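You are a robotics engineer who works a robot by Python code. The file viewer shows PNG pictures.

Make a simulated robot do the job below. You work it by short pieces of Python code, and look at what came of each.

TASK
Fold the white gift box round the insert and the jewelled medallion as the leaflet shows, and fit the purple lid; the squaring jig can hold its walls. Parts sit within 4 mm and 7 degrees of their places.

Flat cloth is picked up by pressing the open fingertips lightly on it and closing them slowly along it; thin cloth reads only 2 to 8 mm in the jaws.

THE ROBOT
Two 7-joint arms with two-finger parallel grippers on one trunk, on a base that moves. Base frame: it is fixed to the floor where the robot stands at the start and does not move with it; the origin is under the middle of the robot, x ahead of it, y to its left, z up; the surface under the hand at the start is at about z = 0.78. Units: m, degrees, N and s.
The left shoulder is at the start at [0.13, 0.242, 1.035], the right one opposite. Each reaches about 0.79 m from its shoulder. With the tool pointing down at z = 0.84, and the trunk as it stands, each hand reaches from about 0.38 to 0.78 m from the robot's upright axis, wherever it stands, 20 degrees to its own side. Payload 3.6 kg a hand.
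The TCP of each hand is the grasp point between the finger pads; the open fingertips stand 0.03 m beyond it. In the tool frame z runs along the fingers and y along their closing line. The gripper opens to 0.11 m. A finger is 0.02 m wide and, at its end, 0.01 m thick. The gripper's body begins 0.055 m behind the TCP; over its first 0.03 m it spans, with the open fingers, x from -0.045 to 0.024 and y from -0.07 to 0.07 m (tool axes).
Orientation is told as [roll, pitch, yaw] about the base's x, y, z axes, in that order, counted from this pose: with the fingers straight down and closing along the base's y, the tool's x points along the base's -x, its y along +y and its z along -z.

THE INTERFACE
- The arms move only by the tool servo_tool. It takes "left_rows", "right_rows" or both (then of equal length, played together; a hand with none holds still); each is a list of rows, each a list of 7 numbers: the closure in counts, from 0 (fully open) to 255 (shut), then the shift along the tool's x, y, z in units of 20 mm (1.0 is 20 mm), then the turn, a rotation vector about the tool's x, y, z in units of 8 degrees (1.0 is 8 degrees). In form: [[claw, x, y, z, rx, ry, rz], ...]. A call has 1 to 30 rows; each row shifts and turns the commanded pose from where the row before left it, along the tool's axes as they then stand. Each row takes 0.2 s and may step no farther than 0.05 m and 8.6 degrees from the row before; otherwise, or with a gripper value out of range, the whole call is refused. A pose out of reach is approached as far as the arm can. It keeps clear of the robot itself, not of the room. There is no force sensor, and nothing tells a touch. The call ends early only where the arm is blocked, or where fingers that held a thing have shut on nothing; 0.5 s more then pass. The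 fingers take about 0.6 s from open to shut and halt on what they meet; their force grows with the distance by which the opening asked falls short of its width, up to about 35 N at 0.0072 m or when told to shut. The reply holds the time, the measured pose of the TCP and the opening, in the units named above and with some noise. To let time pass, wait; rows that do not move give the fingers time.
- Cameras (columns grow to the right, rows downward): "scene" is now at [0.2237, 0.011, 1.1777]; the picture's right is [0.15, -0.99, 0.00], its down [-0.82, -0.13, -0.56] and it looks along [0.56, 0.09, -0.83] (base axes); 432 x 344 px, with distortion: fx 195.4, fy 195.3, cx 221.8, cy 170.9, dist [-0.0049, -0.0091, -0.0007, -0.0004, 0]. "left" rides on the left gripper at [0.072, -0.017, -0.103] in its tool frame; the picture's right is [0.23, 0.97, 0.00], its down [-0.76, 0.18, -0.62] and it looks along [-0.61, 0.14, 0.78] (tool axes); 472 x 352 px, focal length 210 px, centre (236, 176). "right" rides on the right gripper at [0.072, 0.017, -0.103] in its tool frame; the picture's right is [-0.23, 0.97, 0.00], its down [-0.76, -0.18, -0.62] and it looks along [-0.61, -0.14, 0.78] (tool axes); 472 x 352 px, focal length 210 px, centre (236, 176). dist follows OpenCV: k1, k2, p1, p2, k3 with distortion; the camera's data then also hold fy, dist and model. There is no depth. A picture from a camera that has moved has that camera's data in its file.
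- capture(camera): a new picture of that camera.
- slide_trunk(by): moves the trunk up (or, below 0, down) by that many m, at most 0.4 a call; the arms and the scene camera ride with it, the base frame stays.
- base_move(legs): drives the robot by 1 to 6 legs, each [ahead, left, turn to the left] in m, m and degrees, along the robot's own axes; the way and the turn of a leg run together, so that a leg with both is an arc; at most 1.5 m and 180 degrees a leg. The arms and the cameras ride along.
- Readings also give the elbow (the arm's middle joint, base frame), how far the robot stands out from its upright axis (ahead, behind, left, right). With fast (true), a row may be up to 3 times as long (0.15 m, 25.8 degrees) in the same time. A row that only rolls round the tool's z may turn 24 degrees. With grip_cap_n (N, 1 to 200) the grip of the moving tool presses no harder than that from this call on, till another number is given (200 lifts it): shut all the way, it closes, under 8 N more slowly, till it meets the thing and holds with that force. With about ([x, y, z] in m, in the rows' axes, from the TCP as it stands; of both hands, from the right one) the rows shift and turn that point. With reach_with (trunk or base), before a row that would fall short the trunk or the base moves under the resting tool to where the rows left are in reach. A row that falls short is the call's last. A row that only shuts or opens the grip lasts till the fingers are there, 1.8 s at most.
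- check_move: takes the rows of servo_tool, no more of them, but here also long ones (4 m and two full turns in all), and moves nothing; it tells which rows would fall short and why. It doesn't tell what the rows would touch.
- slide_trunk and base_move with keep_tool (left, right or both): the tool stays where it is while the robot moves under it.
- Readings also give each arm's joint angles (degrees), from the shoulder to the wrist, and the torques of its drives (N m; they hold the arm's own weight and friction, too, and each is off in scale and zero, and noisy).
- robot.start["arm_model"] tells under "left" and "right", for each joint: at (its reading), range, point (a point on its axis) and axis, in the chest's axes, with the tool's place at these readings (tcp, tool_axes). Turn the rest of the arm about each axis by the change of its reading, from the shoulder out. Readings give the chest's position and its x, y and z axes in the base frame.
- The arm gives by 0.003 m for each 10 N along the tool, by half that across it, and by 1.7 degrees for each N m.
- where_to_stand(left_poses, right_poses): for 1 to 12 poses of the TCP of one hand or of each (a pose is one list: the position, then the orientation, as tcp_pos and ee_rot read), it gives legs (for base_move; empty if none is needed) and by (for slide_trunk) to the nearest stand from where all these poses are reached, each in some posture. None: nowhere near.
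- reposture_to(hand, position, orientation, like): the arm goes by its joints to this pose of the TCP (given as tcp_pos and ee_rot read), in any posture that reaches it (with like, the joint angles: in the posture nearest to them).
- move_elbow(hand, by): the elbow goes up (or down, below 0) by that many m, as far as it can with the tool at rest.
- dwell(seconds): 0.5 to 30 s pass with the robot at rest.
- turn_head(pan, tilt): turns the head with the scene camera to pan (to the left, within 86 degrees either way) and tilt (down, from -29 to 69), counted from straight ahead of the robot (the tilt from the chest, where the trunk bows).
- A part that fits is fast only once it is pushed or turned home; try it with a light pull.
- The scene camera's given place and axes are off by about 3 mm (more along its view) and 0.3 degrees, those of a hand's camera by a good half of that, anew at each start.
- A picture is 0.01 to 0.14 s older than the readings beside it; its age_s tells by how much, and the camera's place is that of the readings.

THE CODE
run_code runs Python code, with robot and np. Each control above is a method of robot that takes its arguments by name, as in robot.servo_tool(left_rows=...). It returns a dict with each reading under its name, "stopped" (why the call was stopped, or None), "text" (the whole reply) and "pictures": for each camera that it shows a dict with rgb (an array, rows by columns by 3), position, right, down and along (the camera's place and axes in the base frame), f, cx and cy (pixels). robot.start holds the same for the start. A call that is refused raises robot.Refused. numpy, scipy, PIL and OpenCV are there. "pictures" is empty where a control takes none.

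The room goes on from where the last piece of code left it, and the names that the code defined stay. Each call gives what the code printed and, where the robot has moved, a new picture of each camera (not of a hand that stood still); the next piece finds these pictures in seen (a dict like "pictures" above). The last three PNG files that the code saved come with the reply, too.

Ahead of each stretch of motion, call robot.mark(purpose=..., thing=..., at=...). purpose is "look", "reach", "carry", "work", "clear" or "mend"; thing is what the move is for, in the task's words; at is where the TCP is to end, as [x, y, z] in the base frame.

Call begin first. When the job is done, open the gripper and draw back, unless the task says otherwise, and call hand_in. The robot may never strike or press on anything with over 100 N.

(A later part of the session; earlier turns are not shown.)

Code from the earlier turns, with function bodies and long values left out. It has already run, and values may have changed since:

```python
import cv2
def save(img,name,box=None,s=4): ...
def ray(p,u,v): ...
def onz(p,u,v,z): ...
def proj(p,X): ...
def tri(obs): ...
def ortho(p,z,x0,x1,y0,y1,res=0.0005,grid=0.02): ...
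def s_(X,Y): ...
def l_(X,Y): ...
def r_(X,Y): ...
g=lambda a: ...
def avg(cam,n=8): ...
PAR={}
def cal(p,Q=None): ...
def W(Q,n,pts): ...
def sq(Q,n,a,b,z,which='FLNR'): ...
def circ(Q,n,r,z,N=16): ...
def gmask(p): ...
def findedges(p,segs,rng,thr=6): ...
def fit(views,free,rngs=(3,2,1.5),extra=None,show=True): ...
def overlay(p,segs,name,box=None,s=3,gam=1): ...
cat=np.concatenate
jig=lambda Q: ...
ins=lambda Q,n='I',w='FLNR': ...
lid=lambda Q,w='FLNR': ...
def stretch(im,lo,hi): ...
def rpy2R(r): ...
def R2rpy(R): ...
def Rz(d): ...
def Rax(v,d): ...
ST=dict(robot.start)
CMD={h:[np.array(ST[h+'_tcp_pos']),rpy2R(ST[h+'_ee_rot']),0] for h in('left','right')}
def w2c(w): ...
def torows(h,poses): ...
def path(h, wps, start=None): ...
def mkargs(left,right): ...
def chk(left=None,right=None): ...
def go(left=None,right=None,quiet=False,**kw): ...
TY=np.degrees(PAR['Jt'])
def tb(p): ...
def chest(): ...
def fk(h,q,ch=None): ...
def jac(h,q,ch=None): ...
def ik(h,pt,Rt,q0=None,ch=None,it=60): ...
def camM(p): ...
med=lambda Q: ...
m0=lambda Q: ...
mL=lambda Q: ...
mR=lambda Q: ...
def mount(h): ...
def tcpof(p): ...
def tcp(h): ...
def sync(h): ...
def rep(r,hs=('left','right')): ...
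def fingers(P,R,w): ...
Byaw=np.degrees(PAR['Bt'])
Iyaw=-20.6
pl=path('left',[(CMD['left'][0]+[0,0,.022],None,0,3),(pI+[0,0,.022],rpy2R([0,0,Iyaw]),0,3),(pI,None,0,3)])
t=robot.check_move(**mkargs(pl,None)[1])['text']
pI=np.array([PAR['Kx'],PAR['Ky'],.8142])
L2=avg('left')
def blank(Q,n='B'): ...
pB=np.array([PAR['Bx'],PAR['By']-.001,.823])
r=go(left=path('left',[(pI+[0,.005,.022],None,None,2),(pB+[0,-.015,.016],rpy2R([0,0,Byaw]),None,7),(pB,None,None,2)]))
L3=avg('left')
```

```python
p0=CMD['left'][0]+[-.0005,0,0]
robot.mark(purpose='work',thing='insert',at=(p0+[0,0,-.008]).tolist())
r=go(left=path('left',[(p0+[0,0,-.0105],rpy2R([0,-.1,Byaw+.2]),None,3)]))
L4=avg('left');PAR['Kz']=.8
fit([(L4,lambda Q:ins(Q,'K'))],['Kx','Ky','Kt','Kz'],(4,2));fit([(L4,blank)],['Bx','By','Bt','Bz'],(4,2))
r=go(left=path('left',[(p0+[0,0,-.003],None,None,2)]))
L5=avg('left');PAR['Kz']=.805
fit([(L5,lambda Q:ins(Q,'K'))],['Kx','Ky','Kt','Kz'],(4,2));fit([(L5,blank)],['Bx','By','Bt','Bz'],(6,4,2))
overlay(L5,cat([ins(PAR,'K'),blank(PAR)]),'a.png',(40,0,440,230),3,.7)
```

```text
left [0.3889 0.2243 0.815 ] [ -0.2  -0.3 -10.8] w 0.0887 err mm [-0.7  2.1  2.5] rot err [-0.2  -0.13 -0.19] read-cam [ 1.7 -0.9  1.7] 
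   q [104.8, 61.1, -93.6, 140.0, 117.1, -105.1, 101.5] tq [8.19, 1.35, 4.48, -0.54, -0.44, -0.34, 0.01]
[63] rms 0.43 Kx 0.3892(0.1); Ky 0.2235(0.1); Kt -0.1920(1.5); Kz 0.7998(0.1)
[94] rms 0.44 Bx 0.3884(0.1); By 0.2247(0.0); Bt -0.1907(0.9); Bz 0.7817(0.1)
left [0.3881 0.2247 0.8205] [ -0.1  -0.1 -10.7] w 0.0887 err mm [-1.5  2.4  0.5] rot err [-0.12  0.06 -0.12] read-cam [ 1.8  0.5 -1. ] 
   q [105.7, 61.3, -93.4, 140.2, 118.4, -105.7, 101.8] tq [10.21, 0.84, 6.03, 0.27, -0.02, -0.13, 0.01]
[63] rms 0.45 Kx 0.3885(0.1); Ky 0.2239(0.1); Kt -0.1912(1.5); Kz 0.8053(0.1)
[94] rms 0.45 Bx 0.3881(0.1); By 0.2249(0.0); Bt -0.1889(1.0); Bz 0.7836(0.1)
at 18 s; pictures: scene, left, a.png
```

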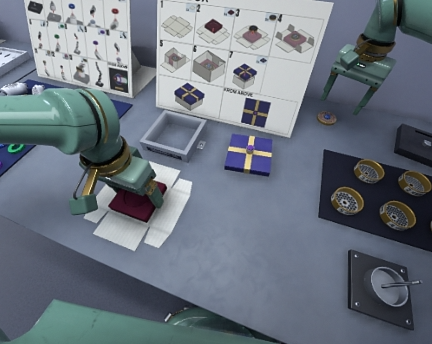

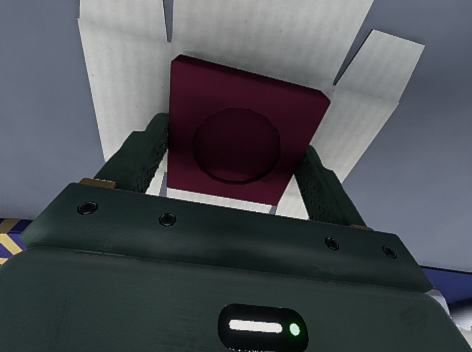

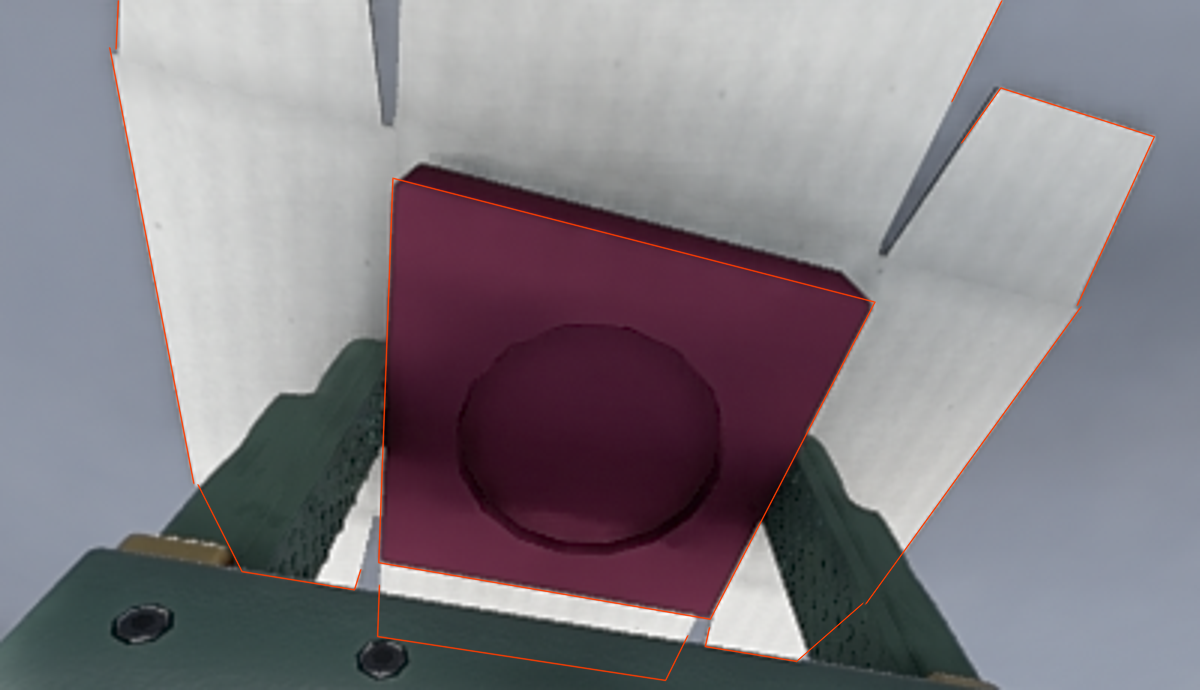

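```python
p0=p0+[-.0004,.001,0]
robot.mark(purpose='work',thing='insert',at=(p0+[0,0,-.008]).tolist())
r=go(left=path('left',[(p0+[0,0,-.0145],None,None,3),(None,None,None)]),grip_cap_n=14)
L4=avg('left');PAR['Kz']=.8
fit([(L4,lambda Q:ins(Q,'K'))],['Kx','Ky','Kt','Kz'],(4,2));fit([(L4,blank)],['Bx','By','Bt','Bz'],(4,2))
r=go(left=path('left',[(p0+[0,0,-.003],None,None,2)]))
L5=avg('left');PAR['Kz']=.805
fit([(L5,lambda Q:ins(Q,'K'))],['Kx','Ky','Kt','Kz'],(4,2));fit([(L5,blank)],['Bx','By','Bt','Bz'],(6,4,2))
overlay(L5,cat([ins(PAR,'K'),blank(PAR)]),'a.png',(40,0,440,230),3,.7)
```

```text
left [0.3886 0.2252 0.8151] [ -0.2  -0.2 -10.6] w 0.0889 err mm [-0.6  1.9  6.6] rot err [-0.2  -0.05 -0.06] read-cam [0.6 0.7 0.6] 
   q [104.5, 61.5, -93.5, 139.9, 116.8, -105.0, 101.0] tq [4.94, 1.09, 2.4, -1.09, -0.55, -0.31, -0.02]
[63] rms 0.41 Kx 0.3890(0.1); Ky 0.2244(0.1); Kt -0.1901(1.5); Kz 0.8004(0.1)
[92] rms 0.46 Bx 0.3883(0.1); By 0.2250(0.0); Bt -0.1861(1.1); Bz 0.7824(0.1)
left [0.3892 0.2258 0.8203] [ -0.1  -0.  -10.7] w 0.0883 err mm [-0.   2.5  0.3] rot err [-0.11  0.08 -0.1 ] read-cam [ 1.4 -0.4 -0. ] 
   q [105.7, 61.5, -93.3, 140.0, 118.5, -105.7, 101.5] tq [10.01, 0.13, 6.05, 0.07, 0.01, -0.05, 0.02]
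[63] rms 0.48 Kx 0.3895(0.1); Ky 0.2251(0.1); Kt -0.1913(1.6); Kz 0.8059(0.1)
[94] rms 0.43 Bx 0.3889(0.1); By 0.2251(0.0); Bt -0.1883(1.0); Bz 0.7825(0.1)
at 20 s; pictures: scene, a.png
```

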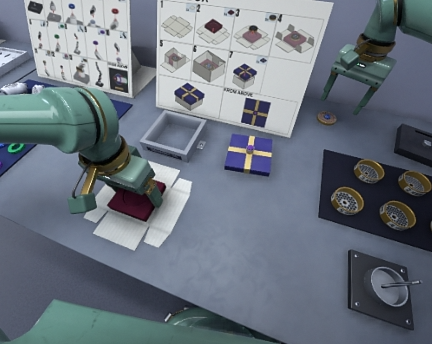

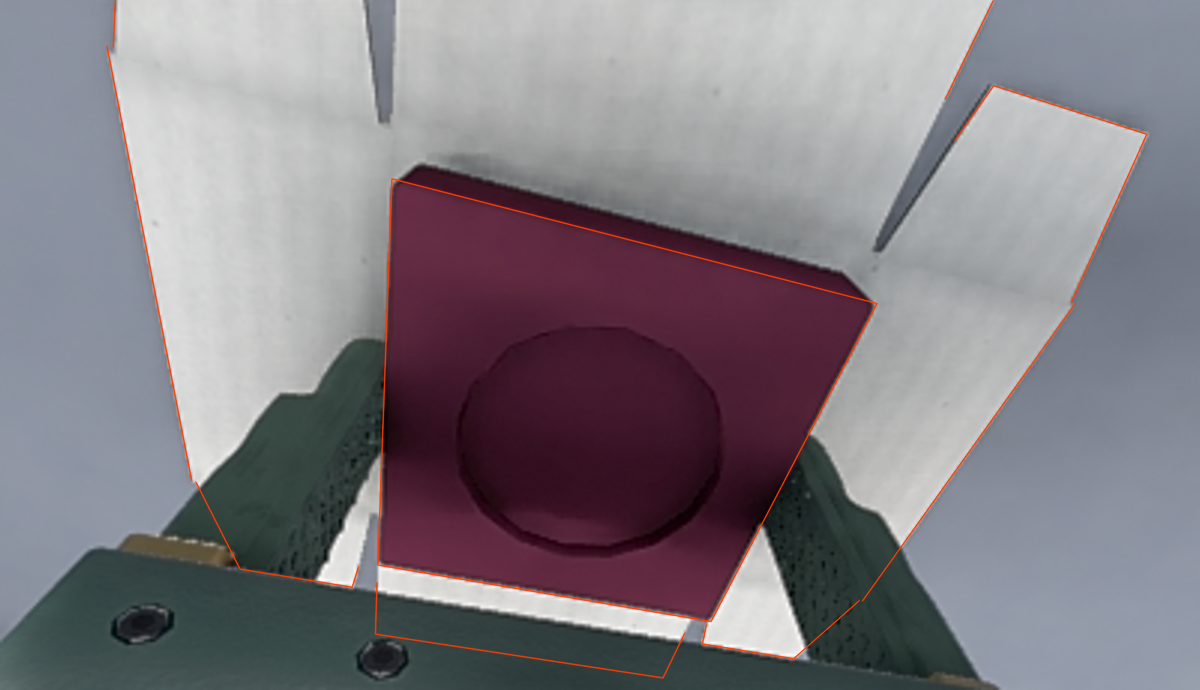

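```python
p0=p0+[-.0005,.0001,0]
robot.mark(purpose='carry',thing='insert',at=(p0+[0,0,-.008]).tolist())
r=go(left=path('left',[(p0+[0,0,-.0088],None,None,2),(None,None,w2c(.104))]))
pM=np.array([PAR['Mx'],PAR['My'],.8155])
robot.mark(purpose='reach',thing='jewelled medallion',at=pM.tolist())
r=go(left=path('left',[(p0+[0,0,.03],None,None,2),([.42,.2,.91],rpy2R([0,0,0]),None,4)]),right=path('right',[(pM+[0,0,.02],rpy2R([0,0,-32]),w2c(.072),3),(pM,None,None,3)]))
R2=avg('right');L5=avg('left');S3=avg('scene')
fit([(R2,med)],['Mx','My','Mz'],(6,4,2))
overlay(R2,cat([med(PAR),fingers(*tcpof(R2),.072)]),'a.png',(130,70,360,220),5,.7)
PAR['Kz']=.8005
fit([(L5,lambda Q:cat([blank(Q),ins(Q,'K','FLR')])),(S3,lambda Q:cat([blank(Q),ins(Q,'K','FL')]))],['Kx','Ky','Kt','Kz','Bx','By','Bt','Bz'],(4,2))
```

```text
left [0.3881 0.2251 0.8164] [ -0.1   0.  -10.8] w 0.1037 err mm [-0.6  1.7  2.2] rot err [-0.1   0.12 -0.19] read-cam [ 1.2 -0.1 -0.7] 
   q [104.7, 61.4, -93.6, 139.9, 117.2, -105.2, 101.3] tq [9.4, 1.4, 5.76, 0.34, -0.05, -0.08, 0.05]
left [0.42   0.2022 0.9105] [-0.1 -0.  -0.2] w 0.1037 err mm [-0.   2.2  0.5] rot err [-0.14 -0.01 -0.15] read-cam [ 1.3 -0.4  0.4] 
   q [122.3, 53.8, -91.9, 131.5, 139.1, -111.7, 114.1] tq [10.56, -0.39, 6.06, -0.94, -0.19, 0.05, 0.01]
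right [ 0.7296 -0.2241  0.8161] [ -0.   -0.2 -32.3] w 0.072 err mm [-1.6  1.5  0.6] rot err [-0.16 -0.16 -0.32] read-cam [ 1.3 -0.3 -1.1] 
   q [108.9, 8.4, -111.2, 22.5, -100.9, 99.6, -165.5] tq [26.25, -0.41, 1.91, -2.58, -0.01, -0.01, -0.03]
[64] rms 0.43 Mx 0.7309(0.1); My -0.2254(0.1); Mz 0.7875(0.2)
[181, 125] rms 0.86 Kx 0.3894(0.1); Ky 0.2258(0.1); Kt -0.1889(2.5); Kz 0.8014(0.3); Bx 0.3892(0.1); By 0.2260(0.1); Bt -0.1840(0.8); Bz 0.7836(0.1)
at 22 s; pictures: scene, right, left, a.png
```

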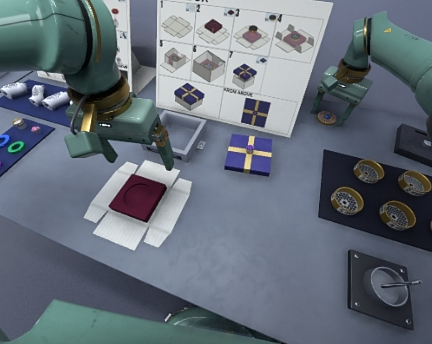

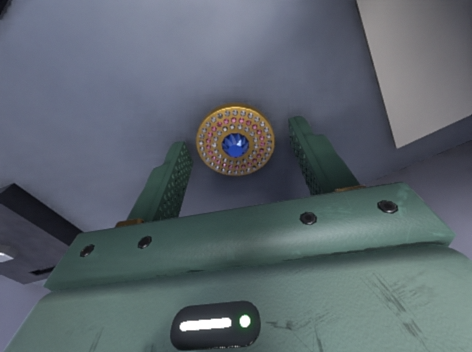

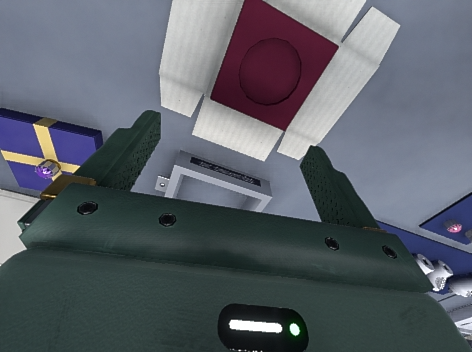

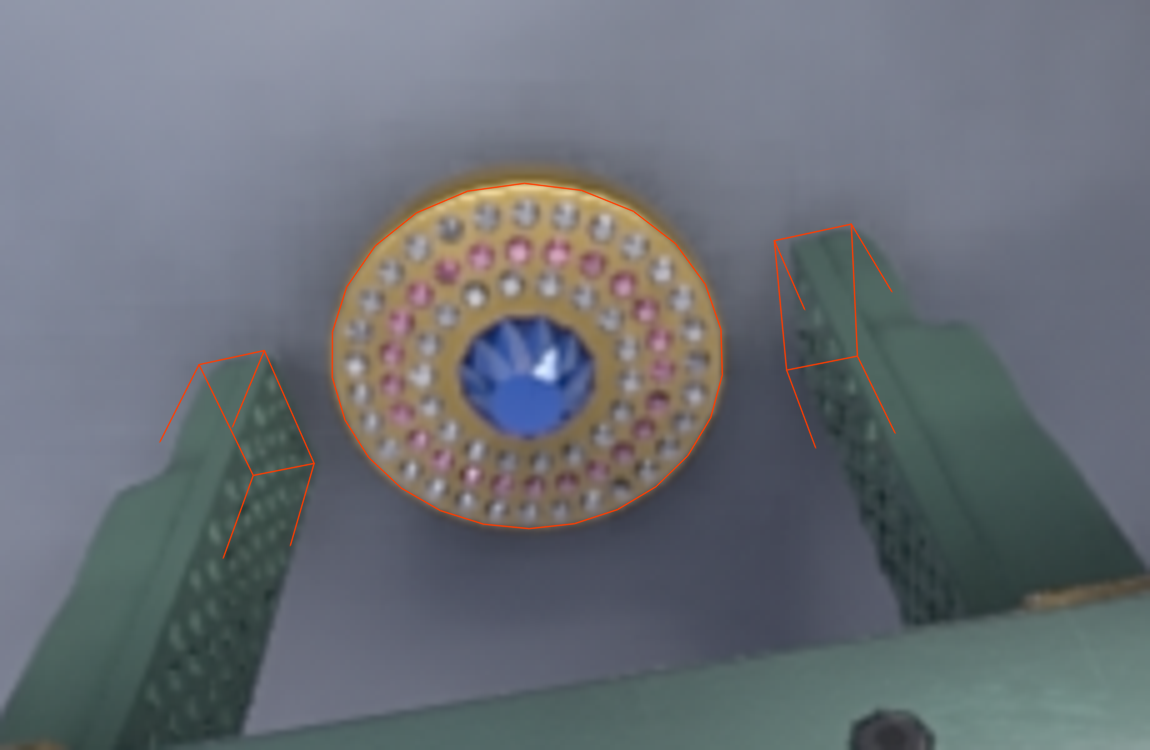

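```python
pM=CMD['right'][0]+[.001,-.0018,-.0032]
robot.mark(purpose='reach',thing='jewelled medallion',at=pM.tolist())
r=go(right=path('right',[(pM,None,w2c(.062)),(None,None,w2c(.050))]),grip_cap_n=10)
R2=avg('right');fit([(R2,med)],['Mx','My','Mz'],(6,4,2))
if r['right_width']>.052:
    robot.mark(purpose='carry',thing='jewelled medallion',at=[PAR['Kx'],PAR['Ky'],.83])
    r=go(right=path('right',[(pM+[-.003,0,.03],None,None,2),([.62,-.21,.90],rpy2R([0,0,-18]),None,4),([.48,-.08,.90],rpy2R([0,0,0]),None,5)]))
    R3=avg('right')
    overlay(R3,None,'a.png',(130,70,360,220),4,.7)
```

```text
right [ 0.7304 -0.2249  0.8123] [  0.   -0.1 -32.2] w 0.0538 err mm [-1.8  2.5 -0. ] rot err [-0.02 -0.06 -0.24] read-cam [-0.1 -1.2 -0.3] 
   q [107.8, 6.5, -111.4, 17.9, -100.7, 100.4, -168.4] tq [26.8, 0.19, 1.57, -2.65, 0.01, 0.01, -0.05]
[50] rms 0.4 Mx 0.7302(0.1); My -0.2232(0.1); Mz 0.7872(0.2)
right [ 0.4782 -0.0803  0.898 ] [-0.3 -0.4 -0.3] w 0.0538 err mm [-1.8 -0.3 -2. ] rot err [-0.26 -0.39 -0.26] read-cam [ 1.5  1.3 -0.6] 
   q [127.5, 26.4, -102.6, 111.1, -104.8, 96.9, -127.7] tq [18.16, 0.46, 6.23, -2.55, 0.11, -0.03, -0.09]
at 27 s; pictures: scene, right, a.png
```

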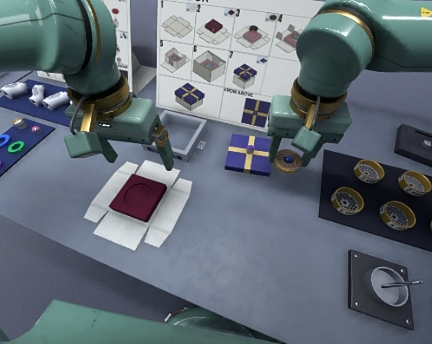

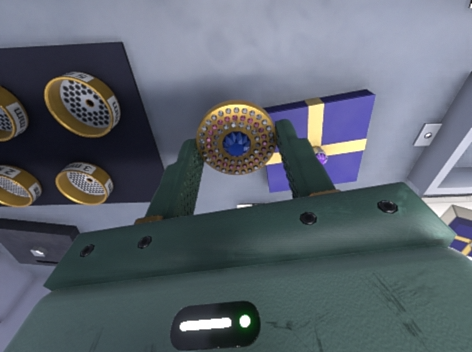

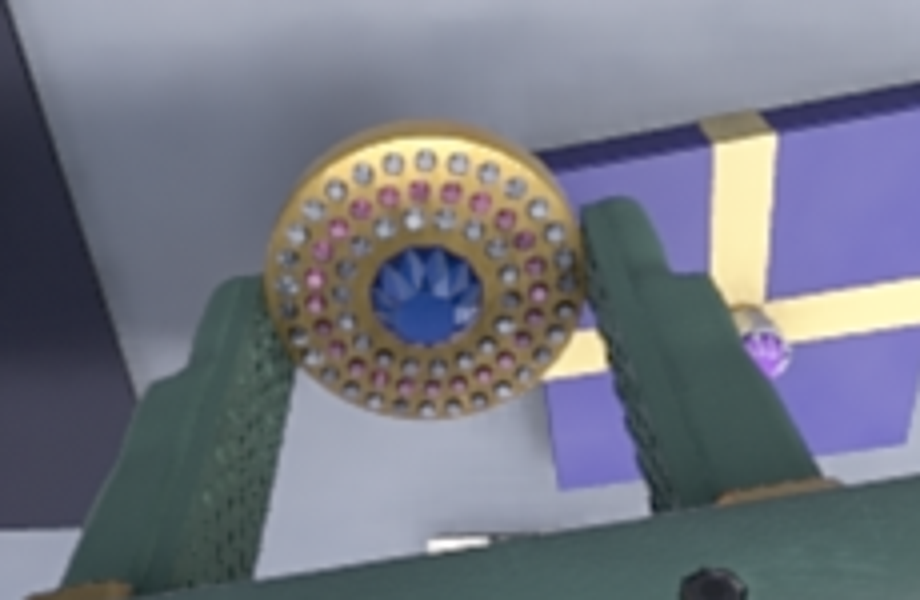

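```python
robot.mark(purpose='look',thing='floor beside the robot',at=CMD['right'][0].tolist())
r=robot.turn_head(pan=80,tilt=50);ST.update(r)
overlay(avg('scene'),None,'a.png',s=2,gam=.6)
```

```text
at 28 s; pictures: scene, a.png
```

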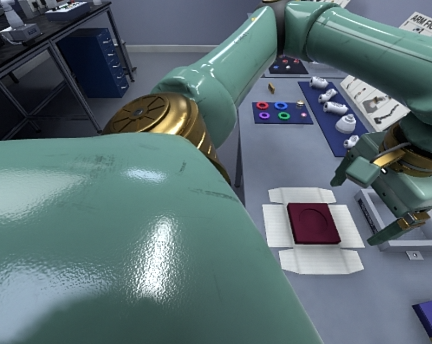

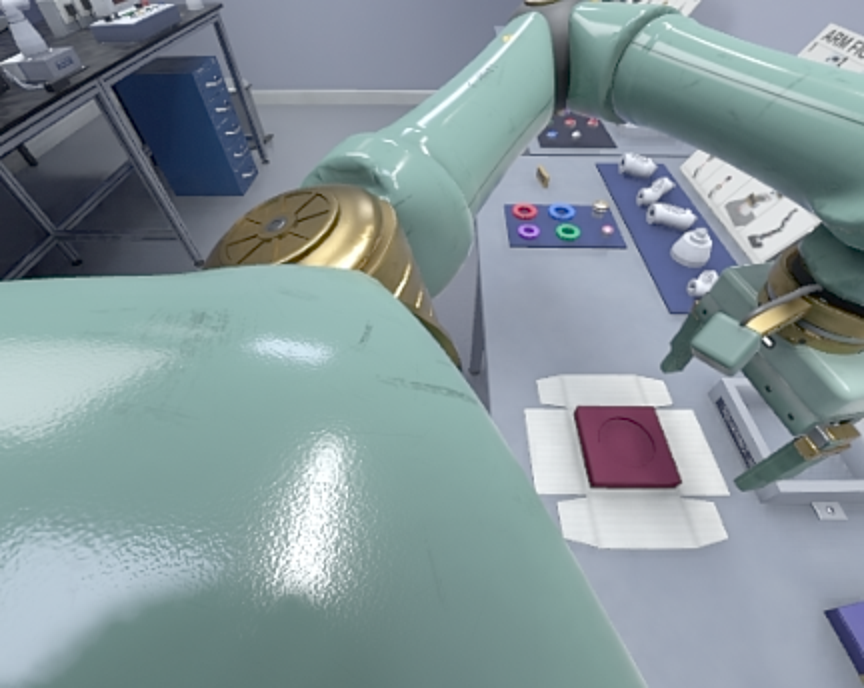

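```python
SS=avg('scene')
robot.mark(purpose='carry',thing='jewelled medallion',at=[PAR['Kx'],PAR['Ky'],.831])
r=robot.turn_head(pan=0,tilt=56)
r=robot.base_move(legs=[[-.085,.292,-11.0]]);ST.update(r);print(r['text'])
sync('left');sync('right')
S4=avg('scene');R4=avg('right')
BK=['Kx','Ky','Kt','Bx','By','Bt']
PAR.update(Bz=.7826,Kz=.8006)
fit([(S4,lambda Q:cat([blank(Q),ins(Q,'K','FLR')]))],BK,(5,3,2))
overlay(S4,cat([blank(PAR),ins(PAR,'K'),jig(PAR),lid(PAR)]),'a.png',s=3)
```

```text
time: 33.0
left_tcp_pos: [0.3937, 0.4144, 0.9111]
left_ee_rot: [-0.1, -0.2, -11.2]
left_width: 0.1037
left_joint angles: [122.4, 53.9, -91.9, 131.6, 139.1, -111.7, 114.0]
left_joint torques: [10.93, -1.02, 6.24, -1.51, -0.12, -0.02, 0.05]
left_elbow: [0.3599, 0.7009, 1.0849]
right_tcp_pos: [0.3977, 0.1285, 0.8971]
right_ee_rot: [-0.3, -0.4, -11.4]
right_width: 0.0538
right_joint angles: [127.5, 26.6, -102.6, 111.0, -104.6, 96.9, -127.8]
right_joint torques: [18.21, 0.08, 5.88, -2.3, -0.01, 0.04, -0.04]
right_elbow: [0.2749, -0.131, 1.1263]
trunk travel left (down, up): [-0.154, 0.609]
robot x, y, heading: [-0.0559, 0.2954, -11.0]
stands out: [0.538, 0.305, 0.54, 0.419]
chest position: [0.0515, 0.2763, 1.041]
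chest axes: [[0.9341, -0.1816, -0.3075], [0.1907, 0.9816, -0.0003], [0.3019, -0.0583, 0.9515]]
head pan, tilt: [0.1, 56.0]
[132] rms 0.45 Kx 0.3907(0.3); Ky 0.2245(0.2); Kt -0.1865(8.1); Bx 0.3907(0.1); By 0.2250(0.1); Bt -0.1849(1.9)
at 33 s; pictures: scene, right, left, a.png
```

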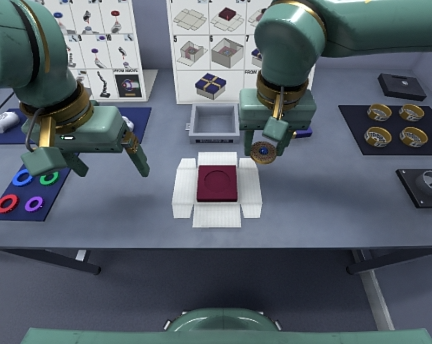

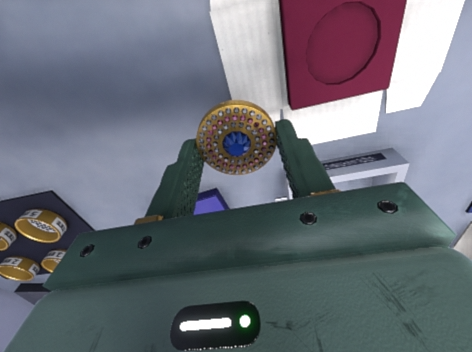

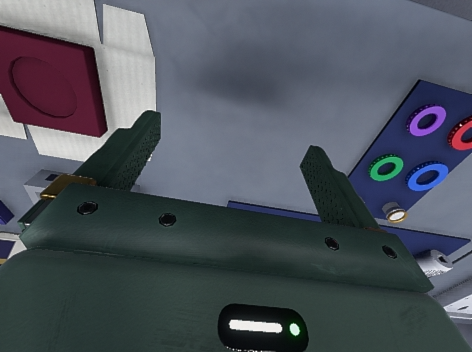

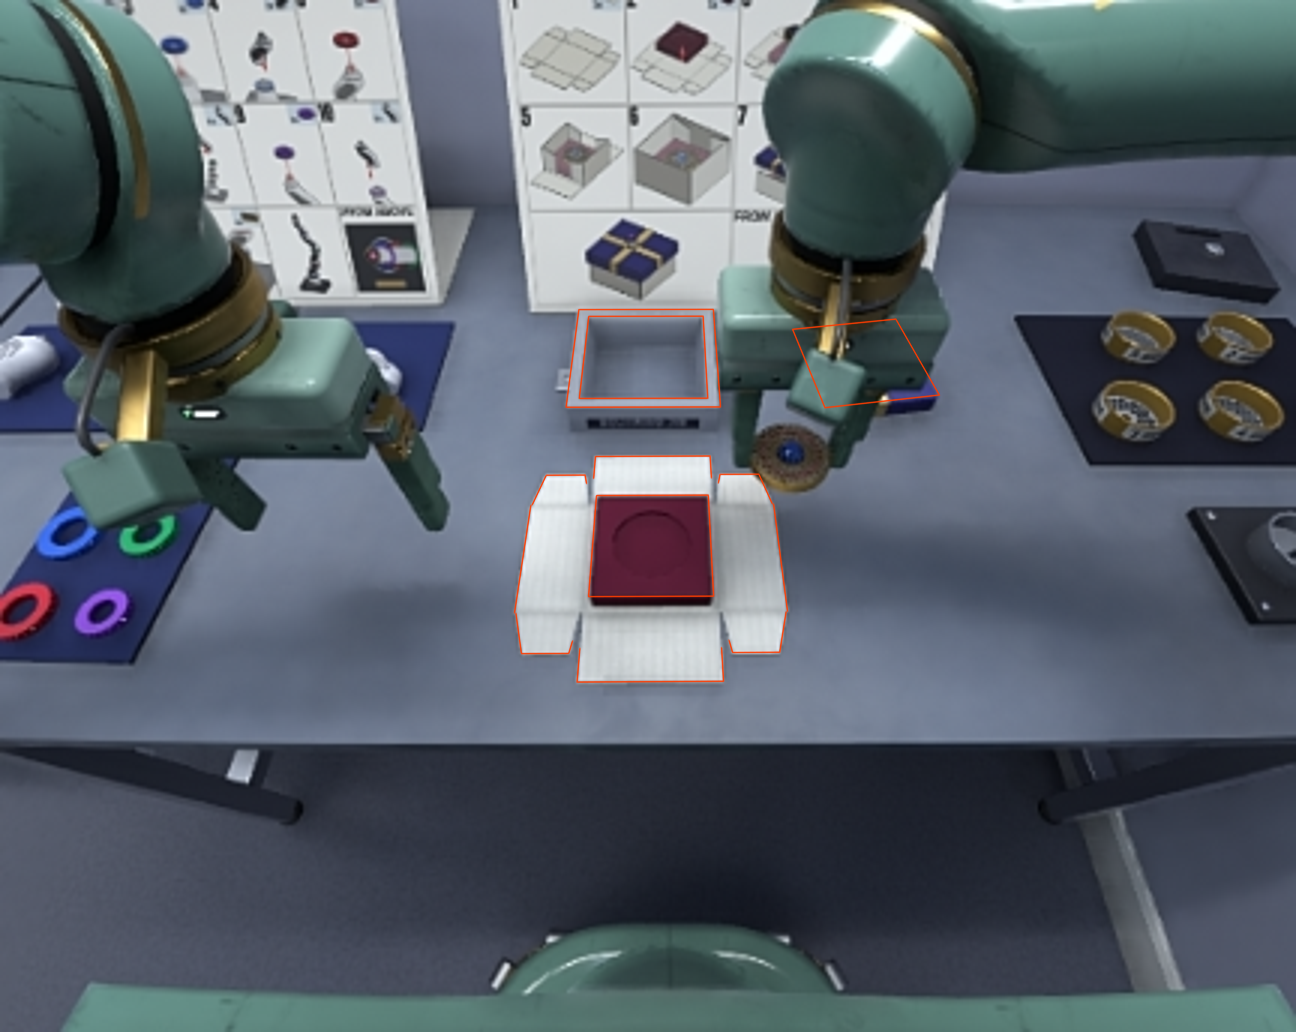

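```python
pK=np.array([PAR['Kx'],PAR['Ky']-.001,.839])
robot.mark(purpose='carry',thing='jewelled medallion',at=[pK[0],pK[1],.831])
r=go(right=path('right',[(pK+[0,-.008,.015],rpy2R([0,0,TY]),None,4),(pK,None,None,2)]))
R5=avg('right');p,_=tcpof(R5);PAR.update(Mx=p[0],My=p[1]+.0015,Mz=p[2]-.0251)
fit([(R5,med)],['Mx','My'],(4,2));fit([(R5,lambda Q:ins(Q,'K'))],['Kx','Ky','Kt','Kz'],(4,3,2));fit([(R5,blank)],['Bx','By','Bt','Bz'],(5,3,2))
overlay(R5,cat([med(PAR),ins(PAR,'K'),circ(PAR,'K',.0295,PAR['Kz']),blank(PAR)]),'a.png',(80,0,400,220),4,.7)
```

```text
right [0.3897 0.2231 0.8377] [ -0.   -0.  -10.8] w 0.0538 err mm [-1.  -0.4 -1.3] rot err [-0.05 -0.    0.  ] read-cam [ 0.5 -0.4 -0.2] 
   q [119.2, 10.1, -103.0, 105.0, -109.3, 91.6, -114.6] tq [18.97, 0.93, 6.39, -1.57, 0.0, -0.02, -0.03]
[52] rms 0.68 Mx 0.3890(0.1); My 0.2244(0.1)
[64] rms 0.34 Kx 0.3883(0.1); Ky 0.2271(0.1); Kt -0.1884(1.9); Kz 0.8005(0.1)
[107] rms 0.42 Bx 0.3878(0.1); By 0.2274(0.0); Bt -0.1862(0.8); Bz 0.7829(0.1)
at 35 s; pictures: scene, right, a.png
```

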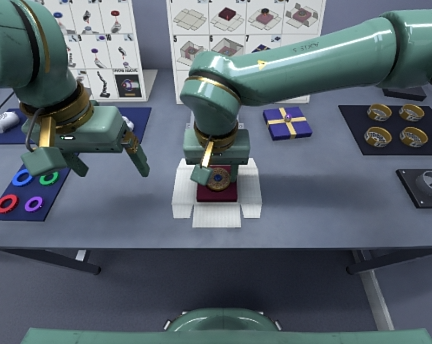

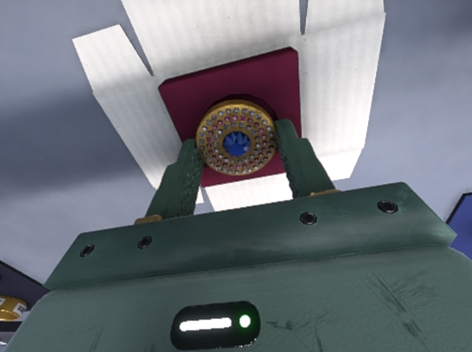

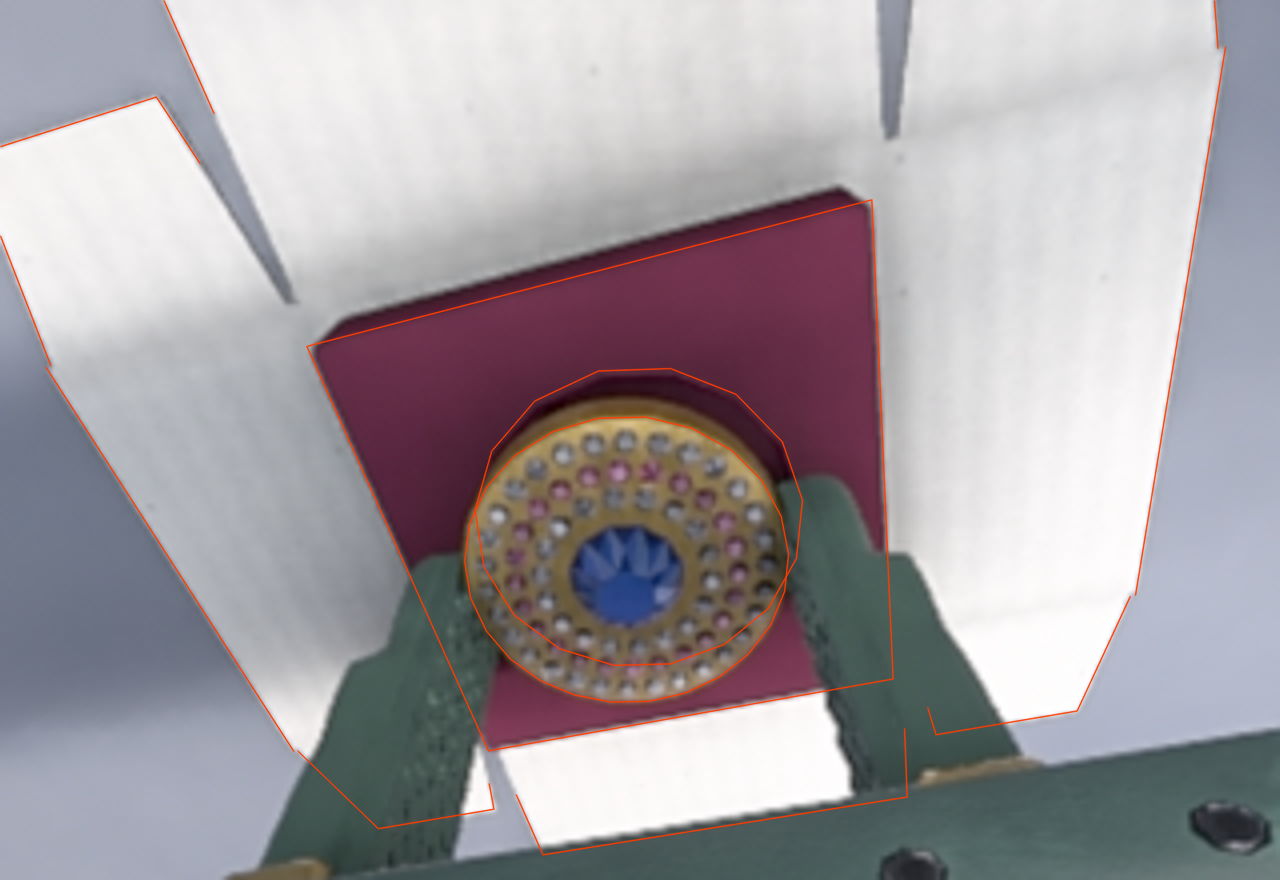

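```python
p0=CMD['right'][0]+[-.0007,.0027,0]
r=go(right=path('right',[(p0+[0,0,-.002],None,None,1),(p0+[0,0,-.0082],None,None,3)]))
R5=avg('right');p,_=tcpof(R5);PAR.update(Mx=p[0],My=p[1]+.0015,Mz=p[2]-.0251)
fit([(R5,med)],['Mx','My'],(4,2));fit([(R5,lambda Q:ins(Q,'K'))],['Kx','Ky','Kt','Kz'],(4,3,2));fit([(R5,blank)],['Bx','By','Bt','Bz'],(5,3,2))
overlay(R5,None,'a.png',(140,30,340,210),5,.7)
```

```text
right [0.3892 0.2235 0.8324] [ -0.    0.  -10.7] w 0.0538 err mm [-0.8 -2.7  1.6] rot err [-0.04  0.04  0.07] read-cam [ 2.2  0.7 -0.8] 
   q [118.5, 9.7, -103.3, 104.7, -109.7, 91.1, -114.4] tq [14.51, -0.23, 3.25, -2.05, -0.38, -0.3, -0.06]
[52] rms 0.61 Mx 0.3885(0.1); My 0.2248(0.1)
[63] rms 0.31 Kx 0.3879(0.1); Ky 0.2262(0.1); Kt -0.1877(1.8); Kz 0.8002(0.1)
[109] rms 0.41 Bx 0.3873(0.1); By 0.2263(0.0); Bt -0.1850(0.8); Bz 0.7827(0.1)
at 36 s; pictures: scene, right, a.png
```

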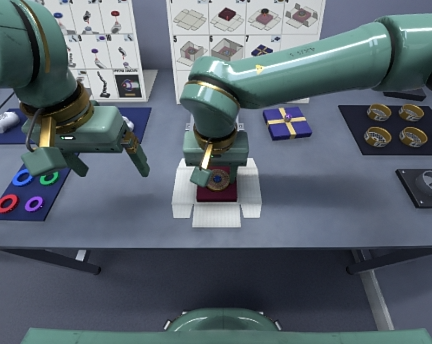

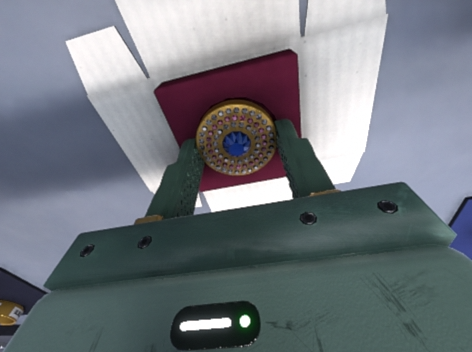

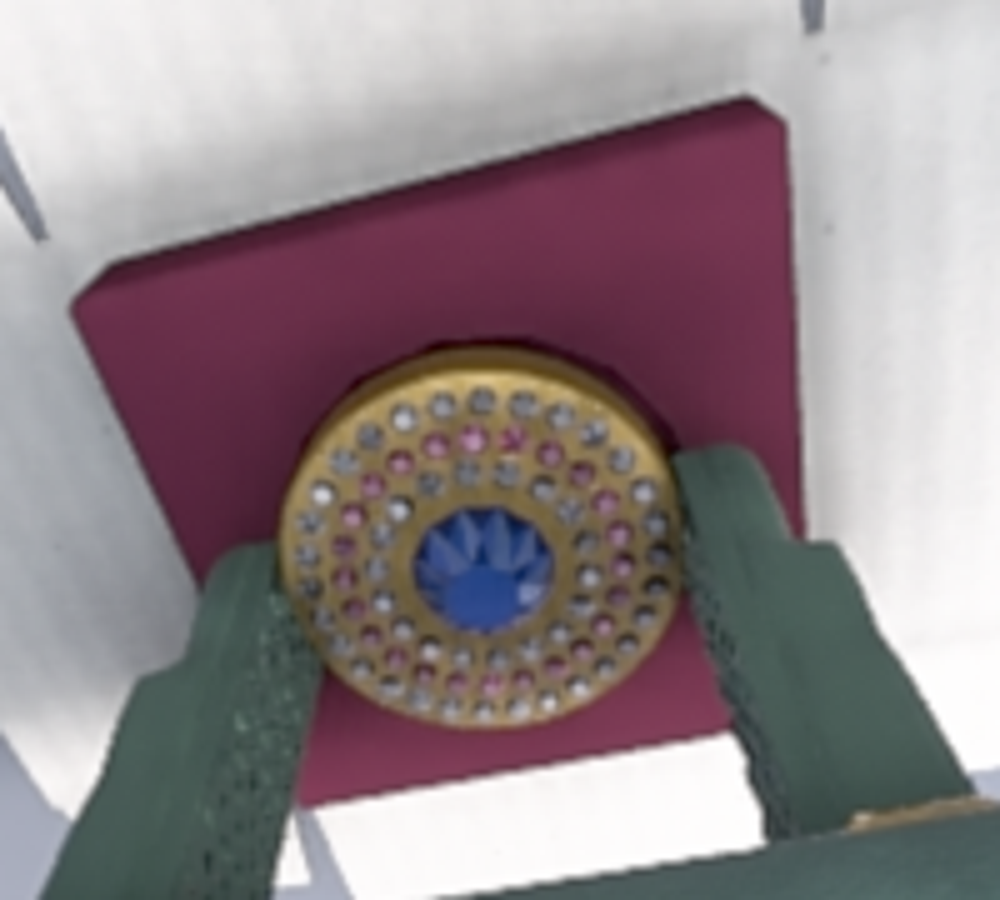

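```python
keep=dict(PAR)
PAR.update(Kx=.3601,Ky=.0144,Kt=-.3599,Kz=.7988)
im=ortho(cal(L2),.7988,.36-.05,.36+.05,.0144-.05,.0144+.05,.0002,0)
PAR.update(keep)
im2=ortho(cal(R5),PAR['Kz'],PAR['Kx']-.05,PAR['Kx']+.05,PAR['Ky']-.05,PAR['Ky']+.05,.0002,0)
ims=[]
for i in(im,im2):
    i=g(i[:500,:500]).astype(np.uint8).copy()
    for t in np.arange(0,6.28,.2):cv2.circle(i,(int(250+.029/.0002*np.cos(t)),int(250+.029/.0002*np.sin(t))),1,(0,255,0),-1)
    ims.append(i)
save(np.hstack(ims),'a.png',s=1.5)
```

```text
at 36 s; pictures: a.png
```

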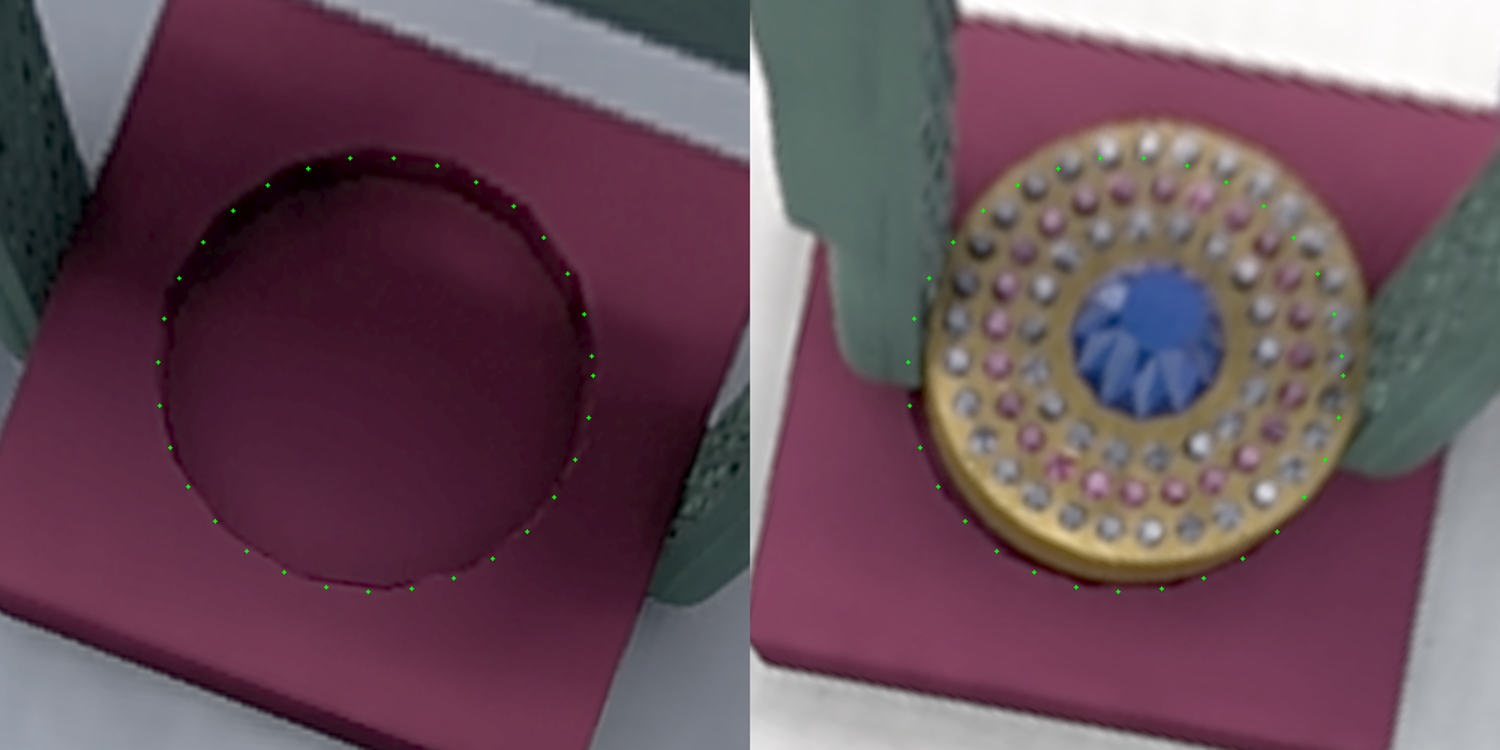

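```python
p0=p0+[-.0001,.001,0]
r=go(right=path('right',[(p0+[0,0,-.004],None,None,1),(None,None,None),(p0+[0,0,-.0075],None,None,2)]))
R5=avg('right');p,_=tcpof(R5);PAR.update(Mx=p[0],My=p[1]+.0015,Mz=p[2]-.0251)
fit([(R5,med)],['Mx','My'],(4,2));fit([(R5,lambda Q:ins(Q,'K'))],['Kx','Ky','Kt','Kz'],(4,3,2));fit([(R5,blank)],['Bx','By','Bt','Bz'],(5,3,2))
overlay(R5,None,'a.png',(140,30,340,210),5,.7)
```

```text
right [0.3897 0.2252 0.8324] [  0.   -0.2 -10.8] w 0.0538 err mm [-0.2 -2.   0.9] rot err [-0.03 -0.21  0.03] read-cam [ 1.2  0.5 -0.4] 
   q [118.6, 9.5, -103.3, 104.8, -109.8, 91.1, -114.0] tq [14.92, -0.56, 3.93, -1.37, 0.19, -0.08, -0.01]
[52] rms 0.59 Mx 0.3891(0.1); My 0.2265(0.1)
[62] rms 0.32 Kx 0.3888(0.1); Ky 0.2269(0.1); Kt -0.1875(1.9); Kz 0.8002(0.1)
[108] rms 0.4 Bx 0.3883(0.1); By 0.2271(0.0); Bt -0.1866(0.8); Bz 0.7827(0.1)
at 37 s; pictures: scene, a.png
```

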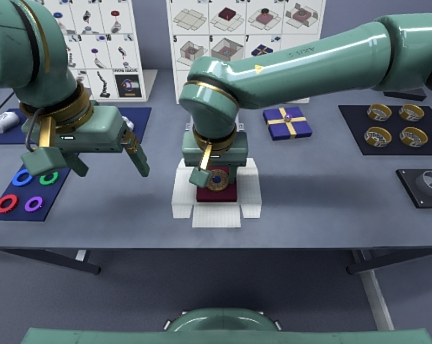

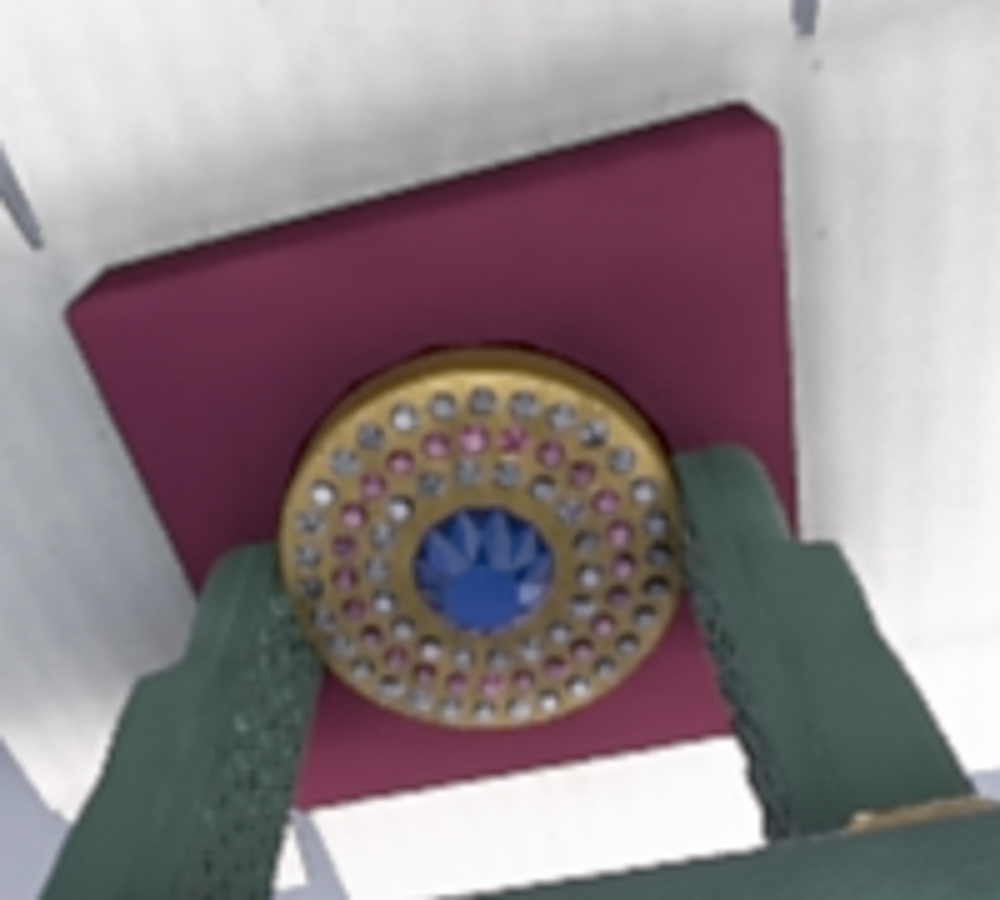

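```python
robot.mark(purpose='clear',thing='jewelled medallion',at=(p0+[0,0,.02]).tolist())
r=go(right=path('right',[(p0+[.0004,0,-.0045],None,None,1),(None,None,w2c(.062)),(None,None,None),(p0+[0,-.004,.02],None,None,2)]))
R5=avg('right');PAR.update(Mz=.803)
fit([(R5,med)],['Mx','My','Mz'],(4,2));fit([(R5,lambda Q:ins(Q,'K'))],['Kx','Ky','Kt','Kz'],(4,3,2));fit([(R5,blank)],['Bx','By','Bt','Bz'],(5,3,2))
overlay(R5,None,'a.png',(140,30,340,210),5,.7);overlay(avg('left'),None,'b.png',(0,0,180,180),5,.6)
```

```text
right [0.3891 0.2217 0.86  ] [  0.   -0.  -10.9] w 0.0619 err mm [-0.8 -1.5  1. ] rot err [ 0.04 -0.04 -0.07] read-cam [ 2.5  0.3 -2.2] 
   q [121.5, 10.6, -101.6, 105.3, -107.4, 93.2, -115.8] tq [17.84, 0.18, 5.73, -2.15, -0.03, -0.02, -0.07]
[57] rms 0.44 Mx 0.3891(0.1); My 0.2267(0.1); Mz 0.8058(0.3)
[54] rms 0.3 Kx 0.3884(0.1); Ky 0.2272(0.1); Kt -0.1881(2.9); Kz 0.8020(0.2)
[122] rms 0.4 Bx 0.3879(0.1); By 0.2274(0.0); Bt -0.1875(0.8); Bz 0.7847(0.1)
at 38 s; pictures: scene, right, a.png, b.png
```

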